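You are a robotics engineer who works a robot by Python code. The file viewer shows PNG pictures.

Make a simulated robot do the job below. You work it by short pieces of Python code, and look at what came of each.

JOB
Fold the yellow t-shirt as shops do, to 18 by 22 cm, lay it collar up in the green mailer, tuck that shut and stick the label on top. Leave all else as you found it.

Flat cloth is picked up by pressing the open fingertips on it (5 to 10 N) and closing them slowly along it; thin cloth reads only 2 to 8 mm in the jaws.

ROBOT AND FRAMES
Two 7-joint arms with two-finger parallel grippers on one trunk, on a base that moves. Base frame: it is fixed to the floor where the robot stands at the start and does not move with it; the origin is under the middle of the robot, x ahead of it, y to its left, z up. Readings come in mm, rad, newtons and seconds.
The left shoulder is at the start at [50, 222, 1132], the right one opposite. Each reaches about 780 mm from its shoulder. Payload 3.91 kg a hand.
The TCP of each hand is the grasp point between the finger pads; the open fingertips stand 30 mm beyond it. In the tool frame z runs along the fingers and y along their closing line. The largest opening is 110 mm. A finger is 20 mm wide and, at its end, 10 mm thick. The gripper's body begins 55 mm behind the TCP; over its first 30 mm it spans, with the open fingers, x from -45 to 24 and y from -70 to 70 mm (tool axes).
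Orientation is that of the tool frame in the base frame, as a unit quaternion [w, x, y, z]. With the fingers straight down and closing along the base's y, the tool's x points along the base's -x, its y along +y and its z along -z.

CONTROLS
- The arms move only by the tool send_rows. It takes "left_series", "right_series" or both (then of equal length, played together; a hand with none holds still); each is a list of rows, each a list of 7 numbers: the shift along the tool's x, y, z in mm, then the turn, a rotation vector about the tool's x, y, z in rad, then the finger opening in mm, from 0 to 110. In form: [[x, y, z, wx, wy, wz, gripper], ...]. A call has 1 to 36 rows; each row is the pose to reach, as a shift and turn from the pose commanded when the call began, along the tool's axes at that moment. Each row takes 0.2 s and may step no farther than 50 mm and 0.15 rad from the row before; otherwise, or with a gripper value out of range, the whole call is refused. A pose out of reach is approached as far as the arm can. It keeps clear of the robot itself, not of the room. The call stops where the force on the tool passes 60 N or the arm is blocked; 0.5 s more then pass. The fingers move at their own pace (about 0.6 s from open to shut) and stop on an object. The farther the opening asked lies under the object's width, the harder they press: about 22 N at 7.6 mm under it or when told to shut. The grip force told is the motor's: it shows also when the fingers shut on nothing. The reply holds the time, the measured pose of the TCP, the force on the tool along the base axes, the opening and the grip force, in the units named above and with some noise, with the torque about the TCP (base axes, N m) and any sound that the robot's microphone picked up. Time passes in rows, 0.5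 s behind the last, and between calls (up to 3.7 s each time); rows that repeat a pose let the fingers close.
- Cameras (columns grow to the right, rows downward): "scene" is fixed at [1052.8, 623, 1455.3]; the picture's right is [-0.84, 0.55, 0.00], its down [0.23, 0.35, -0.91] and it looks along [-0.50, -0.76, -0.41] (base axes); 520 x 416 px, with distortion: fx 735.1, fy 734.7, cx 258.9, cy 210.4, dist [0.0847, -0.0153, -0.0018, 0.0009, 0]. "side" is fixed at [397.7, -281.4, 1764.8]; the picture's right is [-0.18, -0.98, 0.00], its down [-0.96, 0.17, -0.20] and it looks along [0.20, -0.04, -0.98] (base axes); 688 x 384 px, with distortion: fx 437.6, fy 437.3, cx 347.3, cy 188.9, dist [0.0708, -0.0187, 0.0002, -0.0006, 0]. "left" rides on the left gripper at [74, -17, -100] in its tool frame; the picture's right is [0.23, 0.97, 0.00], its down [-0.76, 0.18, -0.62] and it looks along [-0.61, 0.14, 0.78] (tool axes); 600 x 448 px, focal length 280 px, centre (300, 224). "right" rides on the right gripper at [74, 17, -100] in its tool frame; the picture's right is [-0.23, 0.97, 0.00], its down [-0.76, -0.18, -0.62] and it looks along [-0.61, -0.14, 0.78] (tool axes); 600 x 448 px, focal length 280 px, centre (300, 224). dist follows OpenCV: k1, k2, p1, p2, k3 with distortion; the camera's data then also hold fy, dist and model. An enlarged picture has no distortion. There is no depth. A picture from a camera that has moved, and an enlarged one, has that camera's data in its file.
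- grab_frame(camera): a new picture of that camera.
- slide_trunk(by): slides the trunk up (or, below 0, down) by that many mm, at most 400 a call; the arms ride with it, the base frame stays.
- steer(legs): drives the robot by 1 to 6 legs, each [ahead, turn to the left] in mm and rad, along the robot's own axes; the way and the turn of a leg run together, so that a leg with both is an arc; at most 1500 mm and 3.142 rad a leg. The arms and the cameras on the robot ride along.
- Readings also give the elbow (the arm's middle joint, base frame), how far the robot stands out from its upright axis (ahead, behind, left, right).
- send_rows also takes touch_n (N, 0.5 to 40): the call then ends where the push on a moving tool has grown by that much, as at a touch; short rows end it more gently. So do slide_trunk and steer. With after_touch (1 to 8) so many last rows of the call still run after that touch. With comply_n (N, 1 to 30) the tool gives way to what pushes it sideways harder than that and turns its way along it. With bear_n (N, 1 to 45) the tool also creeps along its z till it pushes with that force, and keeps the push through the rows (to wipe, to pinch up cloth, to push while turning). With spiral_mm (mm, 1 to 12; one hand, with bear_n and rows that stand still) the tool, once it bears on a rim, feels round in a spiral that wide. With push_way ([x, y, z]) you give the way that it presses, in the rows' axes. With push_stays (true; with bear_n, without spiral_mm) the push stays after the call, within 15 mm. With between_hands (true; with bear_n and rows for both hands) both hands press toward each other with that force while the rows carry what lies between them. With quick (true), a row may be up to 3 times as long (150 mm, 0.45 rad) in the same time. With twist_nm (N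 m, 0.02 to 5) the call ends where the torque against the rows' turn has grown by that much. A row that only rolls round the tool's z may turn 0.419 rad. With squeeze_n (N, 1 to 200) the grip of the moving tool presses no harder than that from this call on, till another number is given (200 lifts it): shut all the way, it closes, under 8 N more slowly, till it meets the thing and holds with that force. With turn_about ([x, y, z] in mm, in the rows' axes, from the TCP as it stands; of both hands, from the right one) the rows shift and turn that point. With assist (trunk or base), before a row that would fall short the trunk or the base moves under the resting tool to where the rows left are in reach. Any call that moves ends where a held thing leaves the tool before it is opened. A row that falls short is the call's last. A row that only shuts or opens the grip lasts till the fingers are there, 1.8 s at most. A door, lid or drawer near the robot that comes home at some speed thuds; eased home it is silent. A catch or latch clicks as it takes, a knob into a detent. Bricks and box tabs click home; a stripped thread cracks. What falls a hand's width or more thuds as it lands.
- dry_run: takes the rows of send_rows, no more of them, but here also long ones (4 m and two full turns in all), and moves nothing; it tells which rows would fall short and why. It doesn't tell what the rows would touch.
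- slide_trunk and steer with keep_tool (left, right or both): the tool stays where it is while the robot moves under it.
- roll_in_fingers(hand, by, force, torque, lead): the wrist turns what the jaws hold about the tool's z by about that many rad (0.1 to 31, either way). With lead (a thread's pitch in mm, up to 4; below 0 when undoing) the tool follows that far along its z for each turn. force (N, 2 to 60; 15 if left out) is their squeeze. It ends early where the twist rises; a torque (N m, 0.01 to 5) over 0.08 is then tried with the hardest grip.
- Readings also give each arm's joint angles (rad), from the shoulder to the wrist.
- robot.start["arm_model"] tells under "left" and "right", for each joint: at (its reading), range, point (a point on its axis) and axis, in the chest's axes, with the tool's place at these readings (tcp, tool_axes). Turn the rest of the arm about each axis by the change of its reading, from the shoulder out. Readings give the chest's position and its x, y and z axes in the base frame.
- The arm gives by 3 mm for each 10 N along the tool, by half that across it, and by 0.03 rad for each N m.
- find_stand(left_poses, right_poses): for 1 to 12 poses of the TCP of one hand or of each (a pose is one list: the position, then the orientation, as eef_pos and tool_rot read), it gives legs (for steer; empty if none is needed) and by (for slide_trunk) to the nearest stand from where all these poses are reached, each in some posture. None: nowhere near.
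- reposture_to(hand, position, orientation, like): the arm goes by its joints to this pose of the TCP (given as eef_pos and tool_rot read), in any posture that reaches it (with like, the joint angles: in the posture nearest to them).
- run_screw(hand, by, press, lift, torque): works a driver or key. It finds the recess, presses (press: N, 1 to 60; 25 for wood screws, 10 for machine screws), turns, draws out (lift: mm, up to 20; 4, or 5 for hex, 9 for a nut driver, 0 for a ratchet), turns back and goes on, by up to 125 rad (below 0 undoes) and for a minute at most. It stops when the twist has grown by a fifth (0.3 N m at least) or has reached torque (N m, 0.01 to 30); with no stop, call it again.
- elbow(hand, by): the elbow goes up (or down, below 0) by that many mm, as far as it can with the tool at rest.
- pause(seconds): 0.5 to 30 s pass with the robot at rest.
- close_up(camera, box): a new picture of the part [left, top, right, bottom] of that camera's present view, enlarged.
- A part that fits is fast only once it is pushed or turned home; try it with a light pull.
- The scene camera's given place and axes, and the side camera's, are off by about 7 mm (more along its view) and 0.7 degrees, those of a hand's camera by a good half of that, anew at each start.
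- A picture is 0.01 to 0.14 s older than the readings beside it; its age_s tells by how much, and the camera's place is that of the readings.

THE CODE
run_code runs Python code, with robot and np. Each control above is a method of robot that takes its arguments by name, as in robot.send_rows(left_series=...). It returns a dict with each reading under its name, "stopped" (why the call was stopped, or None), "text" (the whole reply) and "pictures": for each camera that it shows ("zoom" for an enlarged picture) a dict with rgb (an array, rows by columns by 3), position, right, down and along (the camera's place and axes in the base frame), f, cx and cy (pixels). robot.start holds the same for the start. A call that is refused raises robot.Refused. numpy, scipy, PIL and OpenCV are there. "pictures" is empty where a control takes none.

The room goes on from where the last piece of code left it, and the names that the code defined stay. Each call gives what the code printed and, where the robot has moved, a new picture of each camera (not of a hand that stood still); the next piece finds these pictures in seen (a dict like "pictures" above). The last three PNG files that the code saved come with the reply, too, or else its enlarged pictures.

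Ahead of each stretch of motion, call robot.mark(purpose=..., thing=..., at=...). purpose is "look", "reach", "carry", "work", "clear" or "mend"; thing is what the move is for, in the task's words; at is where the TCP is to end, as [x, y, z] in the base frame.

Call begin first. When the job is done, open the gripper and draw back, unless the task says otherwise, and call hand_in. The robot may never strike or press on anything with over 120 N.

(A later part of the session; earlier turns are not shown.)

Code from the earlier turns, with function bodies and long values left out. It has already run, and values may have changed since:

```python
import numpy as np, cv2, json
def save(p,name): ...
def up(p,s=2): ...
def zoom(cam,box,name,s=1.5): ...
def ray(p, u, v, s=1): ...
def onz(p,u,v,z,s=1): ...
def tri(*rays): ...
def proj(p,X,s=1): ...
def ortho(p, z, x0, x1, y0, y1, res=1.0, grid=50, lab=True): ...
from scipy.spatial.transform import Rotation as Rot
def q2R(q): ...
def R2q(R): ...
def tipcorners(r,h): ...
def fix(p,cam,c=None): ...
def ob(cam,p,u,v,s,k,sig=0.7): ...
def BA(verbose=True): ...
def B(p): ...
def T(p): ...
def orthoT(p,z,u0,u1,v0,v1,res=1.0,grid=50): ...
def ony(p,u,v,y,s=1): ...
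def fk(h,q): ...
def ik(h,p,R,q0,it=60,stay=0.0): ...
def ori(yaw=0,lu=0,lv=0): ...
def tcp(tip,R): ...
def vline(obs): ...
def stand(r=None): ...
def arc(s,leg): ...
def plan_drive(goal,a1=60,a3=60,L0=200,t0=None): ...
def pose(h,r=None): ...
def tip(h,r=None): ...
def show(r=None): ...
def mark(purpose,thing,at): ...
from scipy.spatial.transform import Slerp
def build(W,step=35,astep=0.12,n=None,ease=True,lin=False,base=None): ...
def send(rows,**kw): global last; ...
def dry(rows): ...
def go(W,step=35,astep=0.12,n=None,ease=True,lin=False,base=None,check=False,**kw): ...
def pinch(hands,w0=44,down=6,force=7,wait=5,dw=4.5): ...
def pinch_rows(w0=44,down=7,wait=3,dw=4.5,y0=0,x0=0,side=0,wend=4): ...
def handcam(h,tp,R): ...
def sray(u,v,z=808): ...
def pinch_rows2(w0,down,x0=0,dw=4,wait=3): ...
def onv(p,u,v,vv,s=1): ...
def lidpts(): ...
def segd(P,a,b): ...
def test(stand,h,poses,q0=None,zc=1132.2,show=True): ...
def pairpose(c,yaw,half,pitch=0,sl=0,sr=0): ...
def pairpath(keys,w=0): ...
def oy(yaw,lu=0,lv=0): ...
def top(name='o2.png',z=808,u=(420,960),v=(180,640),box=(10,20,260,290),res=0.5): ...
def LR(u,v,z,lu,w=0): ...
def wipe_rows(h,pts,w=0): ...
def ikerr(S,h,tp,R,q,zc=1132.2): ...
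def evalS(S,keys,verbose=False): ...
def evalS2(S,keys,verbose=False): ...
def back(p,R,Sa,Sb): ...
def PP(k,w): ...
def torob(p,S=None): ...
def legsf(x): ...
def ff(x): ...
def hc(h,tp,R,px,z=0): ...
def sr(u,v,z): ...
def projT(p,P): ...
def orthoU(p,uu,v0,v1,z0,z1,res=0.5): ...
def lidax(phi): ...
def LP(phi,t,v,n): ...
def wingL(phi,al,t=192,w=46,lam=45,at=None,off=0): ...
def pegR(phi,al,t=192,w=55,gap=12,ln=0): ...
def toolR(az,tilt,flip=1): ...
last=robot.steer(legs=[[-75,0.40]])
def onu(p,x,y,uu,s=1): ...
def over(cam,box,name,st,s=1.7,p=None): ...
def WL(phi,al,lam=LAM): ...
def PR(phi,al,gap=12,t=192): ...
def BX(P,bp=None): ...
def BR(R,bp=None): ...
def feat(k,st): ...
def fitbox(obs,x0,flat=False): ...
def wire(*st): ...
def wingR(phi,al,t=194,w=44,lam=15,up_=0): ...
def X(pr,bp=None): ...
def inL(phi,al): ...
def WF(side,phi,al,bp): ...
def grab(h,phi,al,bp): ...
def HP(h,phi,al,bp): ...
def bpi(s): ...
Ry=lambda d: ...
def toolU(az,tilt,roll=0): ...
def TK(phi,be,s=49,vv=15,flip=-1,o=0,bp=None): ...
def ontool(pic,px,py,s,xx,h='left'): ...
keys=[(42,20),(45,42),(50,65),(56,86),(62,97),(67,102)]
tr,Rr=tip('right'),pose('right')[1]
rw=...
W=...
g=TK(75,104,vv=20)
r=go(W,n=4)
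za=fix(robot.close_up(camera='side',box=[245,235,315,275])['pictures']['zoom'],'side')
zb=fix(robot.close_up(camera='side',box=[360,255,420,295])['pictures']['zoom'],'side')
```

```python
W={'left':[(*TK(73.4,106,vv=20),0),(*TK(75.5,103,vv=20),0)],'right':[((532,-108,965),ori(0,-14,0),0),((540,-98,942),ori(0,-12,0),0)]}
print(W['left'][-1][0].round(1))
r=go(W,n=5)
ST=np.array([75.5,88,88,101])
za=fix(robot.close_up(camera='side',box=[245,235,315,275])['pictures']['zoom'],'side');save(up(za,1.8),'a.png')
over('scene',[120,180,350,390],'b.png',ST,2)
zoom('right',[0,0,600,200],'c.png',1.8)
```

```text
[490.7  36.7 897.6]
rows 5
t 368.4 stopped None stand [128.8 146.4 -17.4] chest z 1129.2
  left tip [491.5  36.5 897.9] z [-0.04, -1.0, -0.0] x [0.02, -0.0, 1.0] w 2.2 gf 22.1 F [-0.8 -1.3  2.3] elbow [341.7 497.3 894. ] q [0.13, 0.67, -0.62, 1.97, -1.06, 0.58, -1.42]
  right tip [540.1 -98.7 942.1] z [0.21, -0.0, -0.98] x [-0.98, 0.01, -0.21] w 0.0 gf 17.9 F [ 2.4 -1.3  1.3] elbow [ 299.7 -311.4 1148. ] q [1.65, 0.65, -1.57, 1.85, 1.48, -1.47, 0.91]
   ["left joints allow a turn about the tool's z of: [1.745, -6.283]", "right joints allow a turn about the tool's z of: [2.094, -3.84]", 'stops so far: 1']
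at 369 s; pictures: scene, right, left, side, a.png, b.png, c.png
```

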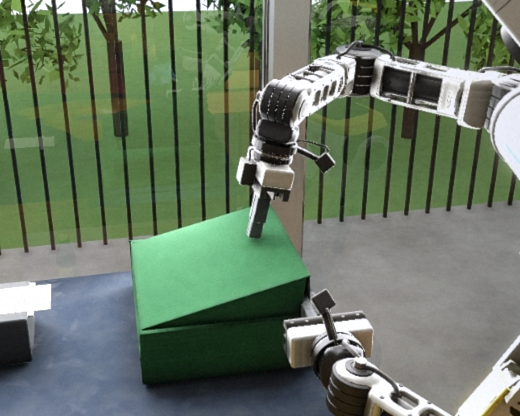

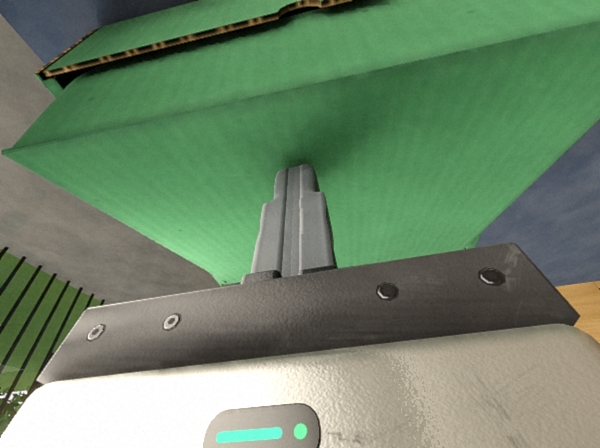

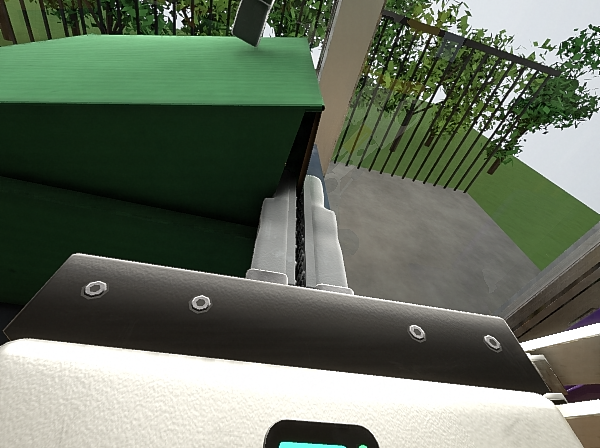

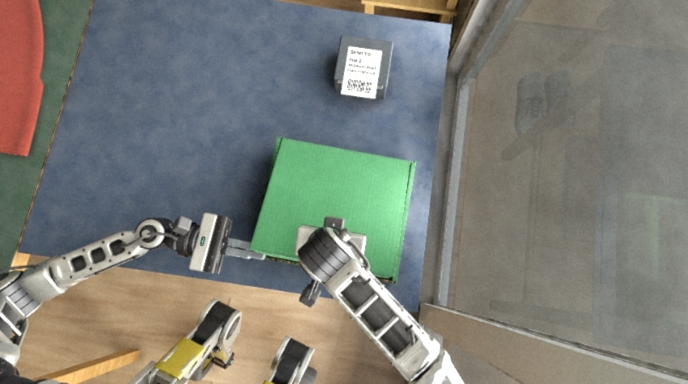

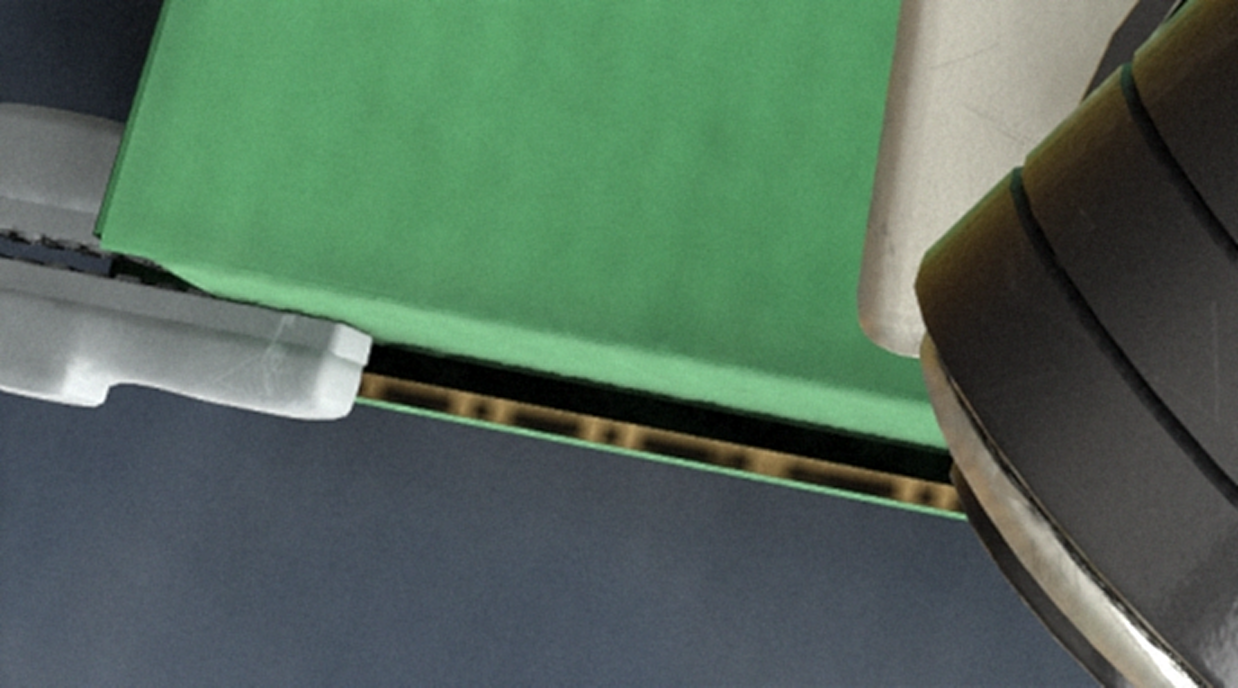

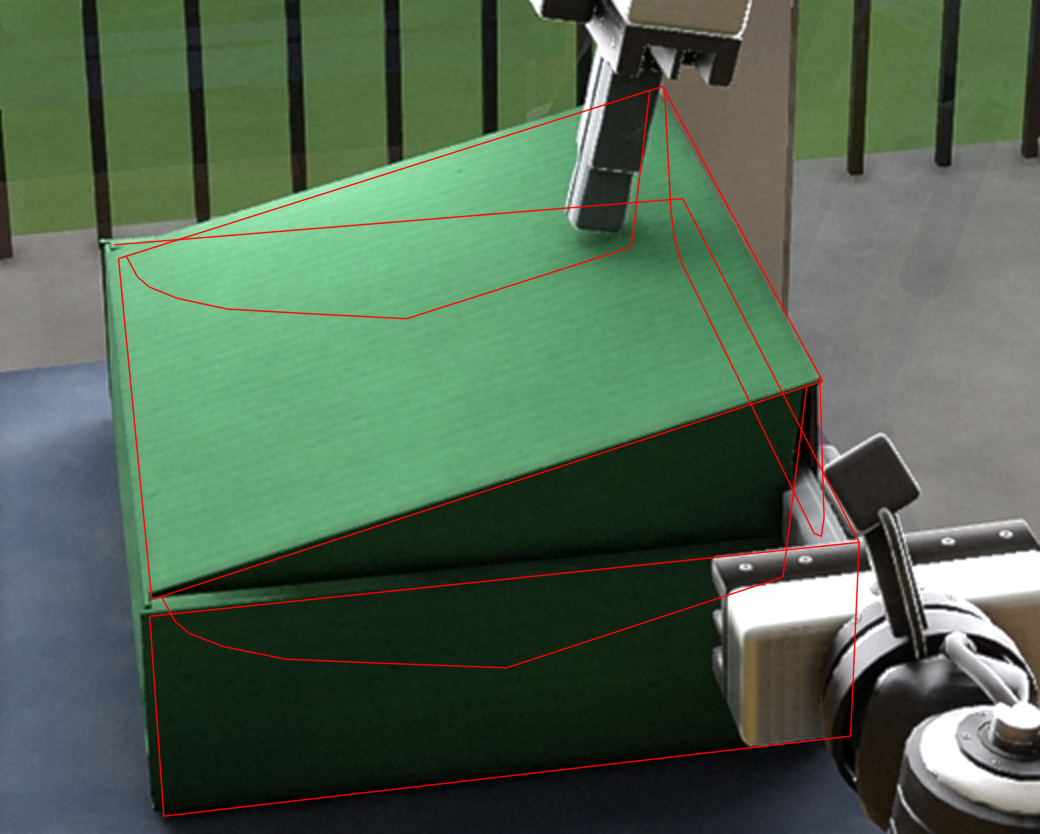

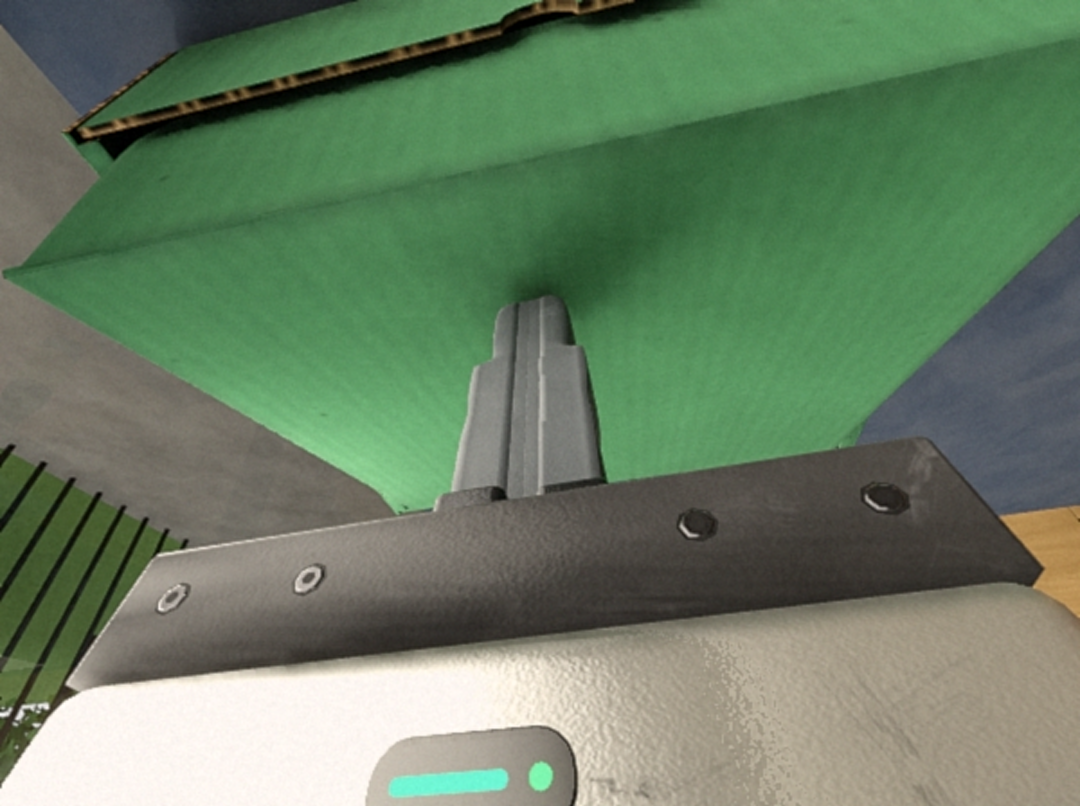

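```python
tl,Rl=tip('left'),pose('left')[1];R2=TK(75.5,100,vv=20)[1];ax=-Rl[:,2]
W={'left':[(tl+[-1,0,0],Rl,0),(tl+[-3,0,0],R2,8),(tl+[-3,0,0]+ax*5,R2,8),(tl+[-3,0,0]+ax*24,R2,8),(tl+[-3,0,4]+ax*60,R2,8)],
   'right':[((540,-98,936.5),ori(0,-12,0),0)]*5}
rows=None
p0,R0=pose('left');pr,Rr0=pose('right')
def mkrows(h,ws):
    p0,R0=pose(h);return [[*(R0.T@(np.array(t,float)-30*R[:,2]-p0)).round(3).tolist(),*Rot.from_matrix(R0.T@R).as_rotvec().round(4).tolist(),w] for t,R,w in ws]
mark('clear','green mailer (tuck flap)',tl+ax*90)
r=send({h+'_series':mkrows(h,W[h]) for h in W})
over('scene',[120,180,350,390],'b.png',ST,2)
zoom('left',[100,0,500,260],'c.png',1.8)
```

```text
t 370.6 stopped None stand [128.8 146.4 -17.4] chest z 1129.2
  left tip [490.5  96.2 901. ] z [-0.05, -1.0, -0.0] x [0.07, -0.01, 1.0] w 8.2 gf 0.2 F [-2.1 -1.8  2.6] elbow [317.3 537.6 915. ] q [-0.02, 0.8, -0.44, 2.02, -0.89, 0.7, -1.49]
  right tip [540.4 -97.9 937.5] z [0.21, 0.0, -0.98] x [-0.98, -0.0, -0.21] w 0.0 gf 17.0 F [ 2.  -1.   4.2] elbow [ 299.7 -311.4 1145. ] q [1.64, 0.65, -1.57, 1.85, 1.47, -1.46, 0.9]
   ["left joints allow a turn about the tool's z of: [1.745, -6.109]", "right joints allow a turn about the tool's z of: [2.094, -3.84]", 'stops so far: 1']
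at 371 s; pictures: scene, right, left, side, b.png, c.png
```

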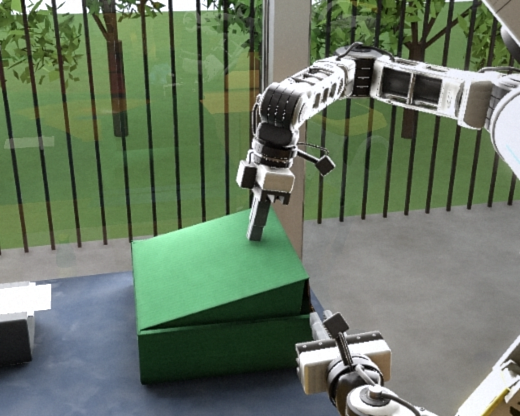

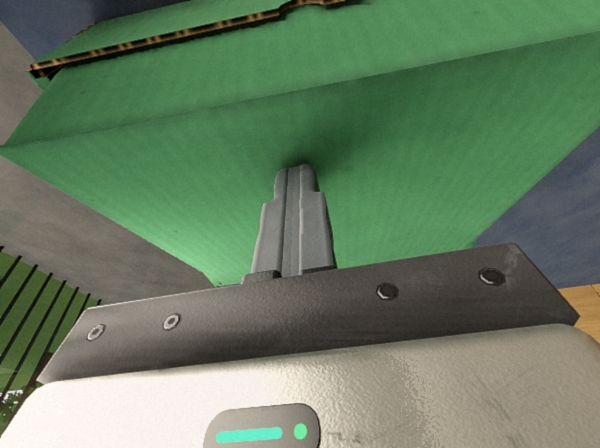

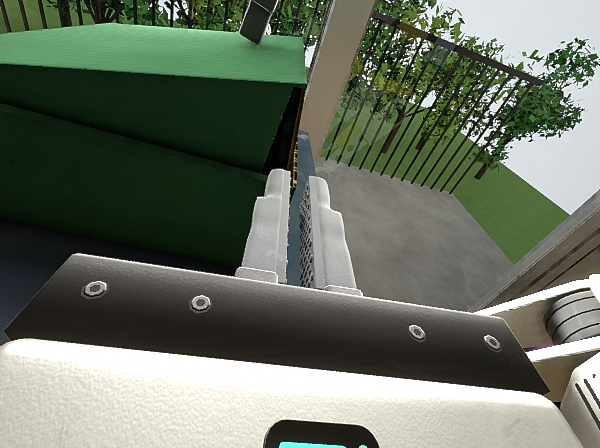

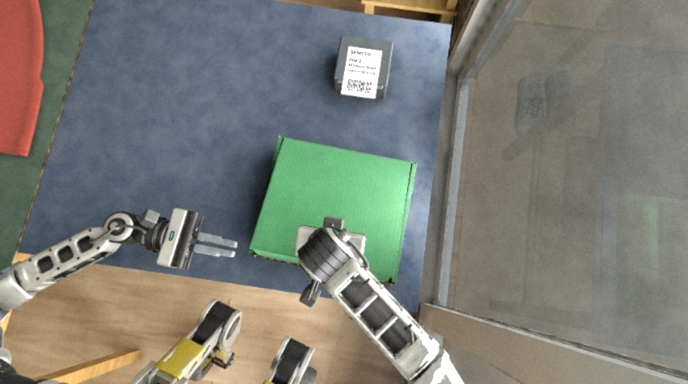

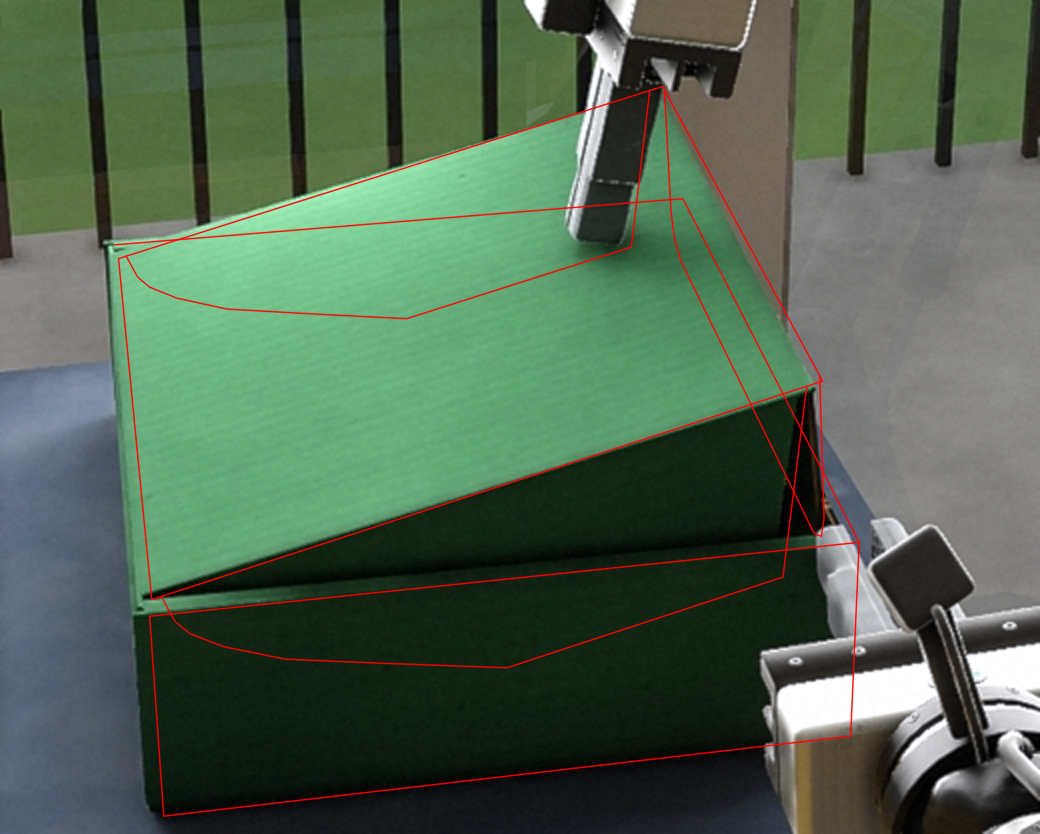

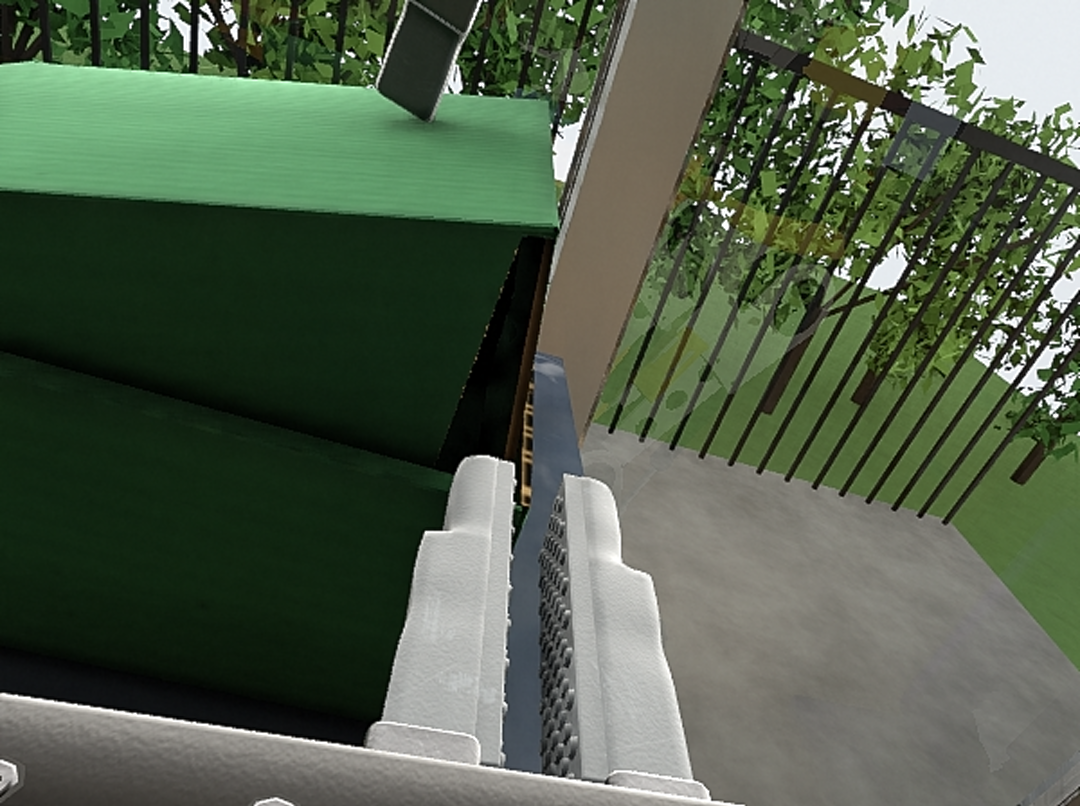

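```python
mark('work','green mailer (press the lid shut)',(532,-98,915))
ws=[((538,-98,926),ori(0,-10,0),0),((536,-98,914),ori(0,-8,0),0),((534.5,-98,902),ori(0,-6,0),0),((533.5,-98,893),ori(0,-4,0),0),((533,-98,888),ori(0,-3,0),0),((533,-98,885),ori(0,-3,0),0),((533,-98,882.5),ori(0,-3,0),0),((533,-98,880),ori(0,-3,0),0)]
r=send({'right_series':mkrows('right',ws)},touch_n=14)
print([ (k,v) for k,v in r.items() if 'sound' in k or 'heard' in k])
zoom('scene',[120,200,350,390],'b.png',2)
zoom('left',[100,0,500,260],'c.png',1.8)
zoom('right',[0,0,600,200],'a.png',1.8)
```

```text
t 373.5 stopped None stand [128.8 146.4 -17.4] chest z 1129.4
  left tip [490.3  96.3 901.1] z [-0.05, -1.0, -0.0] x [0.07, -0.01, 1.0] w 8.2 gf 0.1 F [-1.3 -2.7  1.1] elbow [317.3 537.6 915. ] q [-0.02, 0.8, -0.44, 2.02, -0.89, 0.7, -1.49]
  right tip [532.6 -97.9 882.8] z [0.05, -0.0, -1.0] x [-1.0, 0.0, -0.05] w 0.0 gf 16.7 F [ 1.2 -1.   8.5] elbow [ 315.4 -298.6 1125. ] q [1.56, 0.58, -1.64, 1.72, 1.51, -1.46, 0.85]
   ["right joints allow a turn about the tool's z of: [2.094, -3.84]", 'stops so far: 1']
[]
at 374 s; pictures: scene, right, side, b.png, c.png, a.png
```

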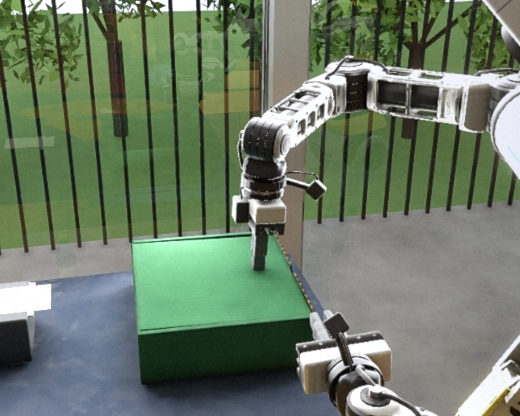

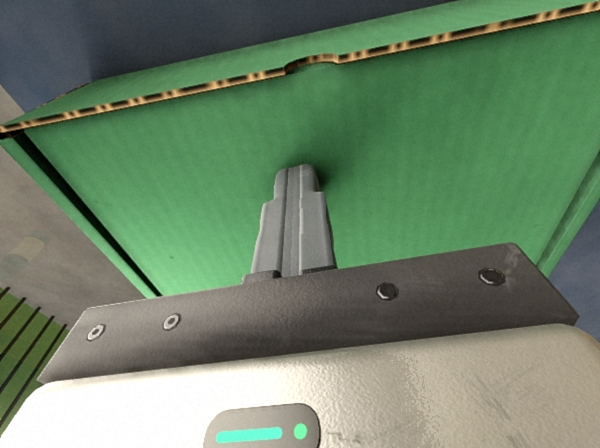

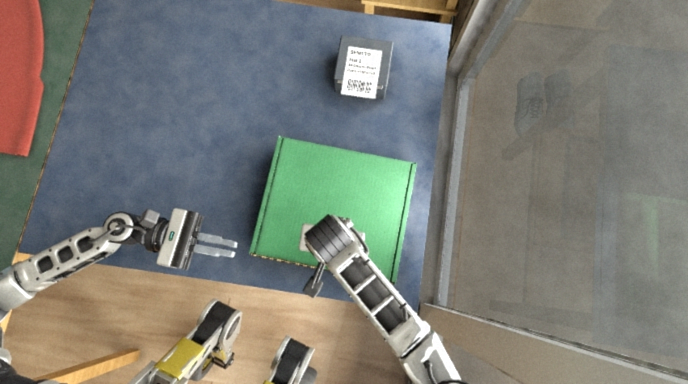

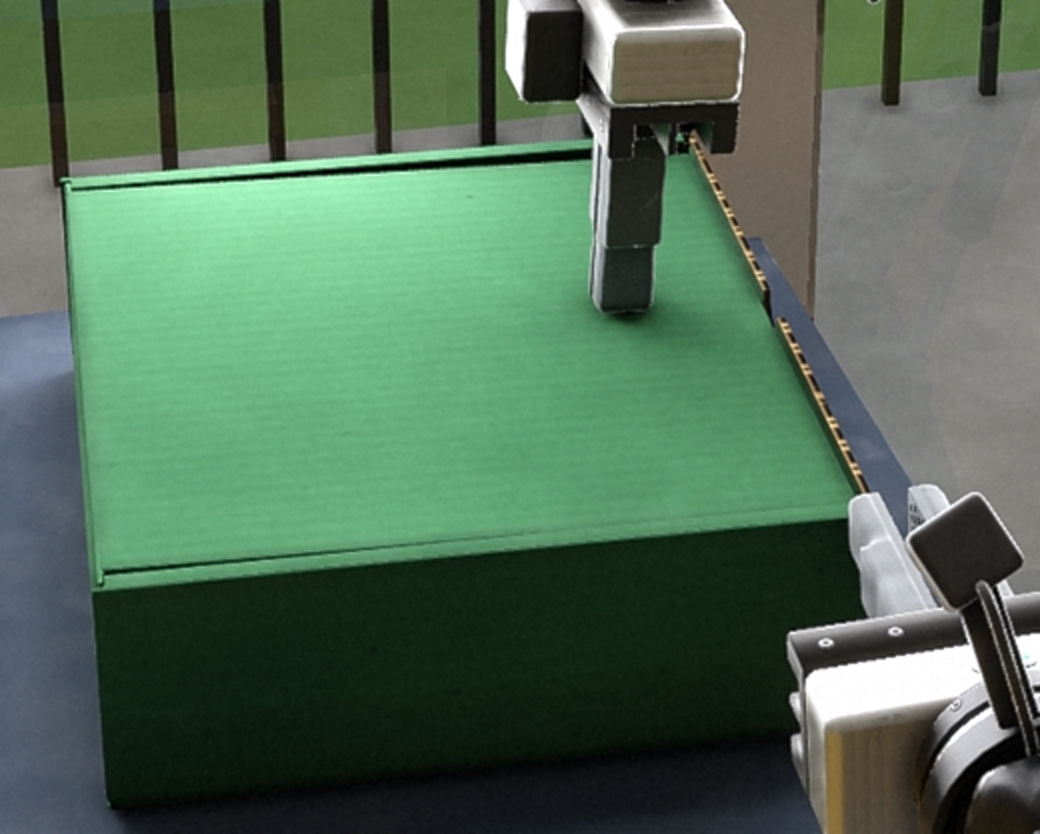

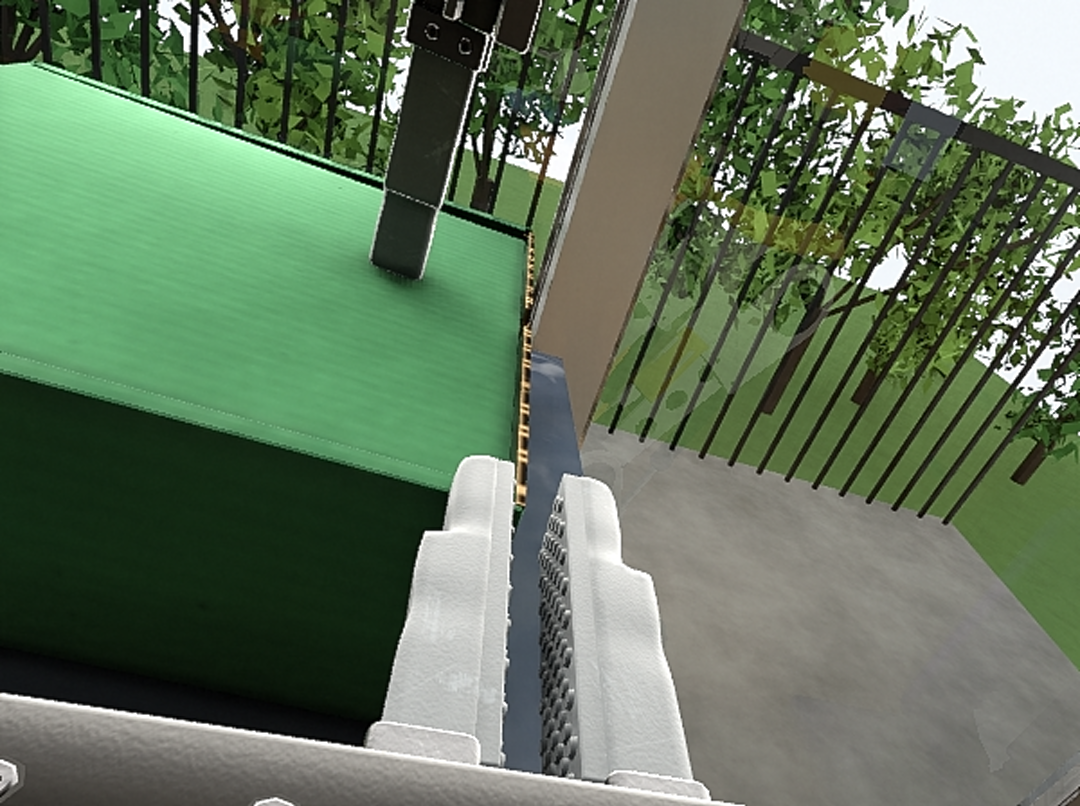

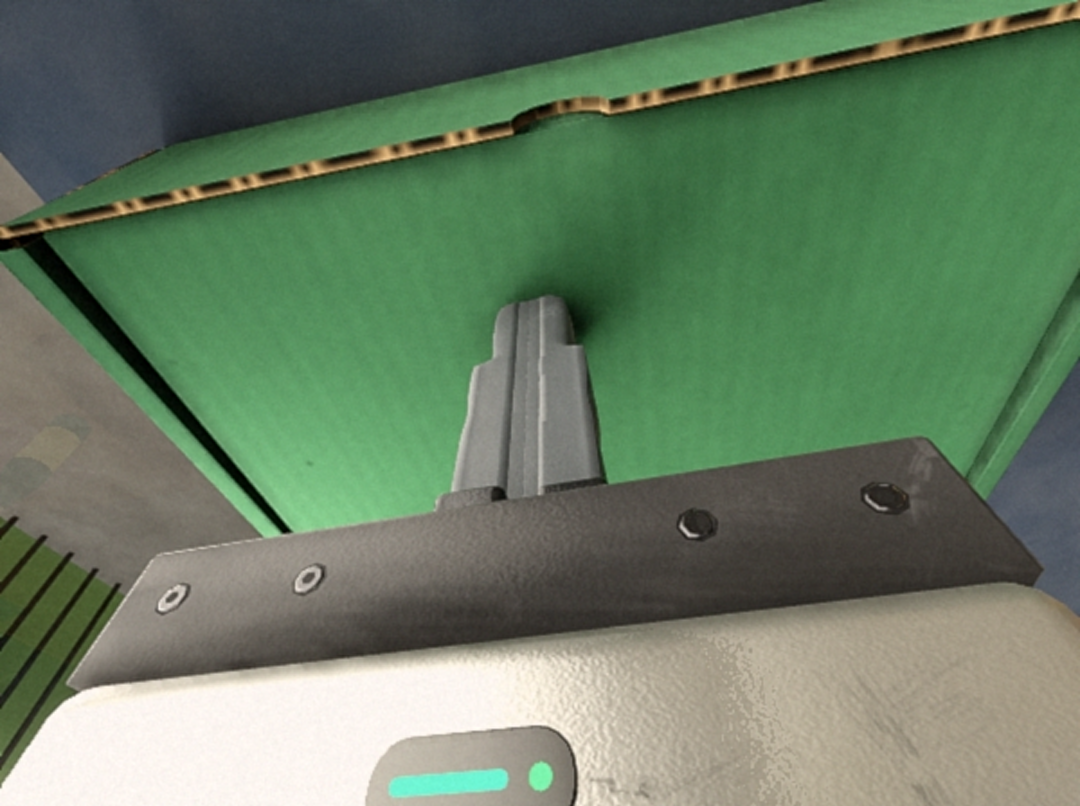

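```python
Sg=arc(stand(),(90,0));print(np.round(Sg))
q=np.array(last['left_joint angles'])
for tp,R in [((660,130,960),toolR(-88,14)),((790,40,910),toolR(-76,12)),((853,-30,886),toolR(-72,10)),((871,-80,876.5),toolR(-72,10)),((850,-70,920),toolR(-75,12)),((680,-30,930),toolR(-85,15)),((560,-15,897),toolR(-92,15))]:
    q,e,pts=ikerr(Sg,'left',np.array(tp,float),R,q,zc=1129);print('  ',np.round(tp),'e %.0f'%e,q.round(2).tolist(),'el',pts[3].round(),'wr',pts[5].round())
Rm=Slerp([0,1],Rot.from_matrix([pose('left')[1],toolR(-88,14)]))(0.4).as_matrix()
W={'left':[((515,125,930),Rm,16),((580,150,960),toolR(-88,14),26)],'right':[((533,-100,915),ori(0,-4,0),0),((545,-150,965),ori(0,-10,0),0)]}
r=go(W,step=30,astep=0.13,check=True)
if 'every row is in reach' in r['text']:
    mark('clear','green mailer',(540,-150,995))
    r=go(W,step=30,astep=0.13)
    zoom('scene',[120,200,350,390],'b.png',2)
```

```text
[215. 120. -17.]
   [660 130 960] e 0 [0.53, 1.28, -0.8, 2.02, -0.62, 0.59, 0.18] el [ 472.  566. 1050.] wr [ 653.  343. 1013.]
   [790  40 910] e 0 [0.77, 0.79, -0.96, 1.53, -0.91, 0.47, 0.33] el [543. 460. 978.] wr [738. 249. 956.]
   [853 -30 886] e 0 [0.85, 0.45, -0.92, 1.1, -0.92, 0.5, 0.18] el [568. 363. 957.] wr [786. 176. 924.]
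   [871. -80. 876.] e 0 [0.93, 0.24, -0.89, 0.8, -0.91, 0.56, 0.05] el [576. 297. 964.] wr [804. 126. 915.]
   [850 -70 920] e 0 [1.0, 0.4, -1.04, 1.07, -0.98, 0.5, 0.33] el [589. 340. 985.] wr [794. 138. 966.]
   [680 -30 930] e 0 [1.04, 0.81, -1.37, 1.84, -1.2, 0.24, 0.77] el [ 571.  454. 1022.] wr [662. 182. 987.]
   [560 -15 897] e 0 [1.23, 0.88, -1.85, 2.13, -1.35, -0.09, 0.87] el [ 575.  468. 1055.] wr [568. 197. 954.]
rows 14
DRY every row is in reach
rows 14
t 376.9 stopped None stand [128.8 146.4 -17.4] chest z 1129.2
  left tip [581.4 149.7 959.4] z [0.03, -0.97, -0.24] x [1.0, 0.03, -0.01] w 25.2 gf 0.2 F [-2.1 -1.   0.3] elbow [ 393.6  586.1 1042. ] q [0.57, 1.23, -0.82, 1.99, -0.67, 0.6, 0.23]
  right tip [ 545.5 -150.2  961.3] z [0.17, 0.0, -0.99] x [-0.99, -0.0, -0.17] w 0.0 gf 17.5 F [ 2.   0.3 -1. ] elbow [ 280.2 -325.5 1152. ] q [1.66, 0.73, -1.54, 1.75, 1.55, -1.52, 0.72]
   ["left joints allow a turn about the tool's z of: [3.665, -3.665]", "right joints allow a turn about the tool's z of: [2.269, -3.665]", 'stops so far: 1']
at 377 s; pictures: scene, right, left, side, b.png
```

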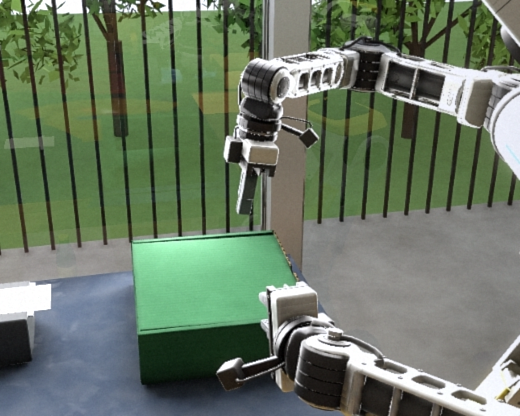

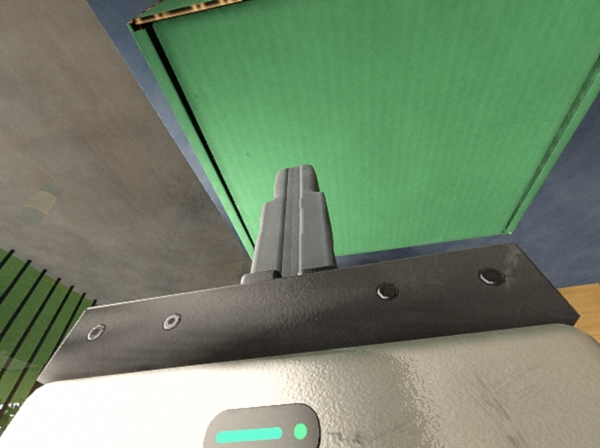

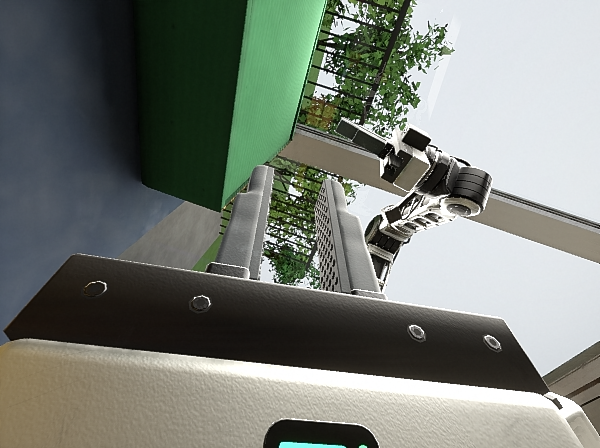

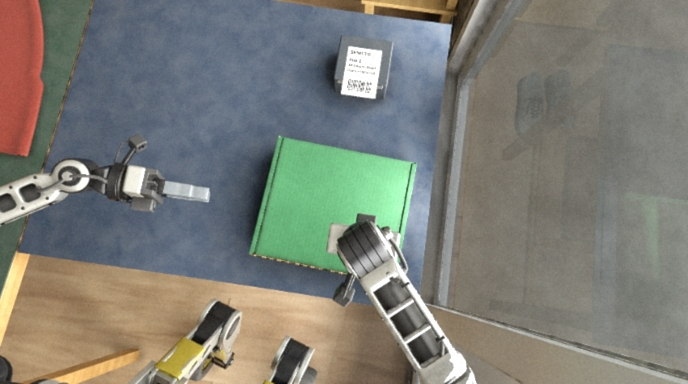

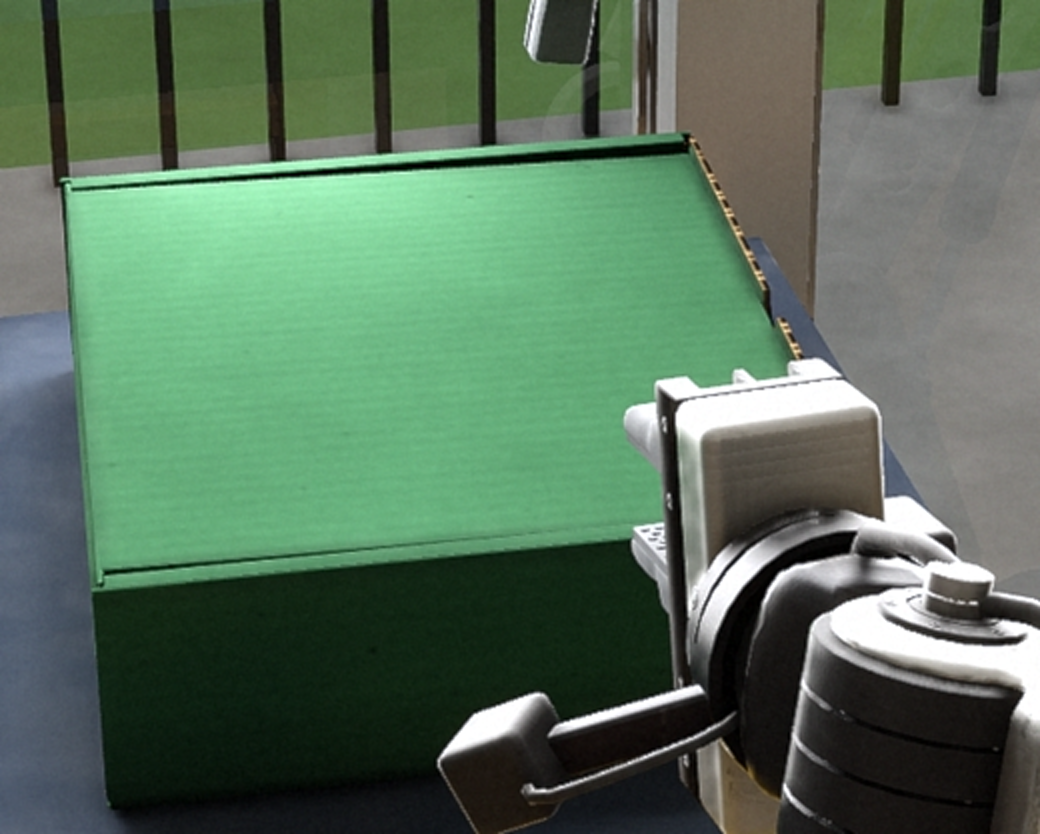

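```python
leg=(100,0.12);Sg=arc(stand(),leg);print(np.round(Sg,1))
q=np.array(last['left_joint angles'])
for tp,R in [((790,40,910),toolR(-76,12)),((853,-30,886),toolR(-70,10)),((871,-80,876.5),toolR(-70,10)),((560,-15,897),toolR(-92,15))]:
    q,e,pts=ikerr(Sg,'left',np.array(tp,float),R,q,zc=1129);print('  ',np.round(tp),'e %.0f'%e,q.round(2).tolist(),'el',pts[3].round())
pl,_=back(tip('left'),pose('left')[1],Sg,stand())
mark('reach','label',pl+[0,30,7])
last=robot.steer(legs=[list(leg)]);show()
```

```text
[225.8 122.3 -10.5]
   [790  40 910] e 0 [0.84, 0.63, -1.02, 1.46, -1.0, 0.51, 0.37] el [536. 454. 969.]
   [853 -30 886] e 0 [0.89, 0.28, -0.96, 1.02, -0.99, 0.49, 0.2] el [557. 356. 955.]
   [871. -80. 876.] e 0 [0.96, 0.05, -0.89, 0.67, -0.96, 0.57, 0.02] el [563. 284. 970.]
   [560 -15 897] e 0 [1.24, 0.72, -1.84, 2.06, -1.46, -0.04, 0.99] el [ 566.  471. 1046.]
t 378.3 stopped None stand [228.6 120.6 -10.3] chest z 1129.2
  left tip [673.6 181.1 959.4] z [0.15, -0.96, -0.24] x [0.99, 0.15, -0.01] w 25.2 gf 0.0 F [-1.3 -2.1 -0.1] elbow [ 434.1  591.5 1042. ] q [0.56, 1.23, -0.81, 1.99, -0.67, 0.6, 0.23]
  right tip [ 674.1 -121.2  961. ] z [0.16, 0.02, -0.99] x [-0.98, -0.12, -0.17] w 0.0 gf 16.9 F [ 1.4  0.7 -1.4] elbow [ 432.1 -327.2 1152. ] q [1.66, 0.73, -1.54, 1.75, 1.55, -1.53, 0.72]
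   ['stops so far: 1']
at 378 s; pictures: scene, right, left, side
```

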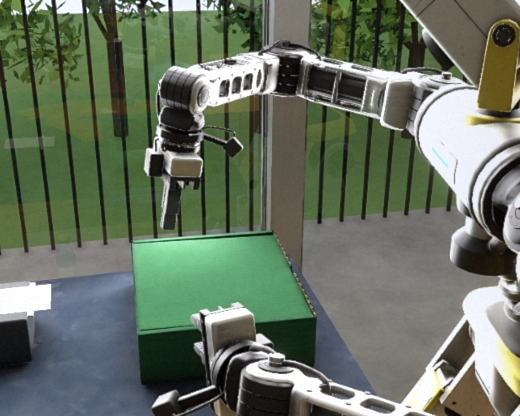

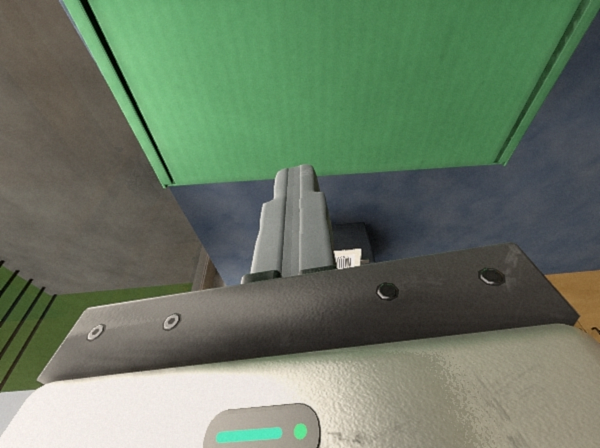

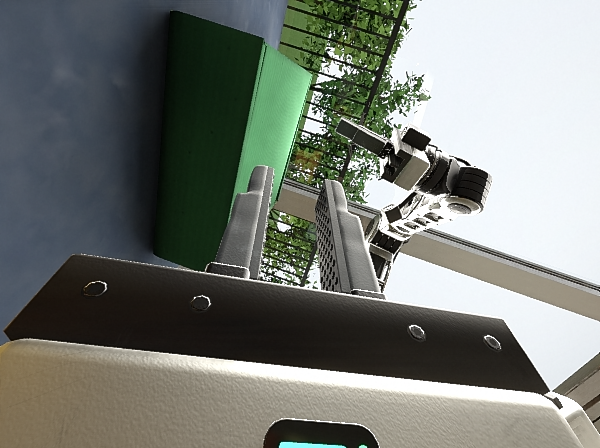

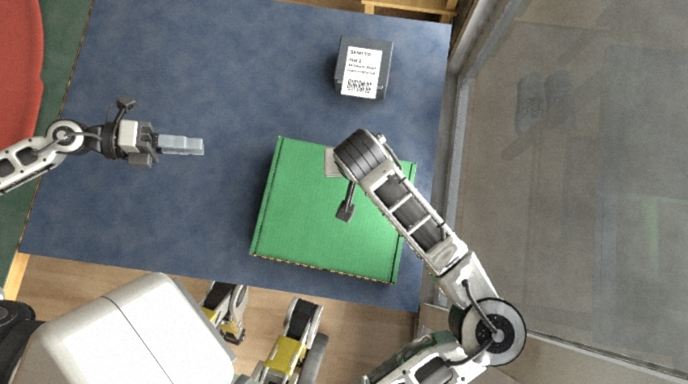

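```python
Rg=toolR(-72,9);g=np.array([870.,-78,877.3]);ax=-Rg[:,2]
W={'left':[((775,85,925),toolR(-77,12),26),(g+ax*62,Rg,26),(g+ax*30,Rg,24),(g,Rg,22)]}
r=go(W,step=32,check=True)
if 'every row is in reach' in r['text']:
    mark('reach','label',g+30*ax)
    r=go(W,step=32)
    zoom('left',[150,60,450,300],'a.png',1.8);zoom('side',[300,25,420,135],'b.png',1.8)
```

```text
rows 13
DRY every row is in reach
rows 13
t 382.0 stopped None stand [229.1 120.6 -10.3] chest z 1129.2
  left tip [869.4 -77.  877. ] z [0.3, -0.94, -0.16] x [0.95, 0.31, 0.0] w 22.1 gf 0.0 F [-0.6 -1.8  1.3] elbow [564.6 280.1 975. ] q [0.98, 0.03, -0.88, 0.6, -0.88, 0.64, -0.08]
  right tip [ 674.6 -121.1  961. ] z [0.16, 0.02, -0.99] x [-0.98, -0.12, -0.17] w 0.0 gf 17.0 F [ 1.2  0.5 -1.4] elbow [ 432.1 -327.2 1152. ] q [1.66, 0.73, -1.54, 1.75, 1.55, -1.52, 0.72]
   ["left joints allow a turn about the tool's z of: [2.967, -3.316]", 'stops so far: 1']
at 382 s; pictures: scene, left, side, a.png, b.png
```

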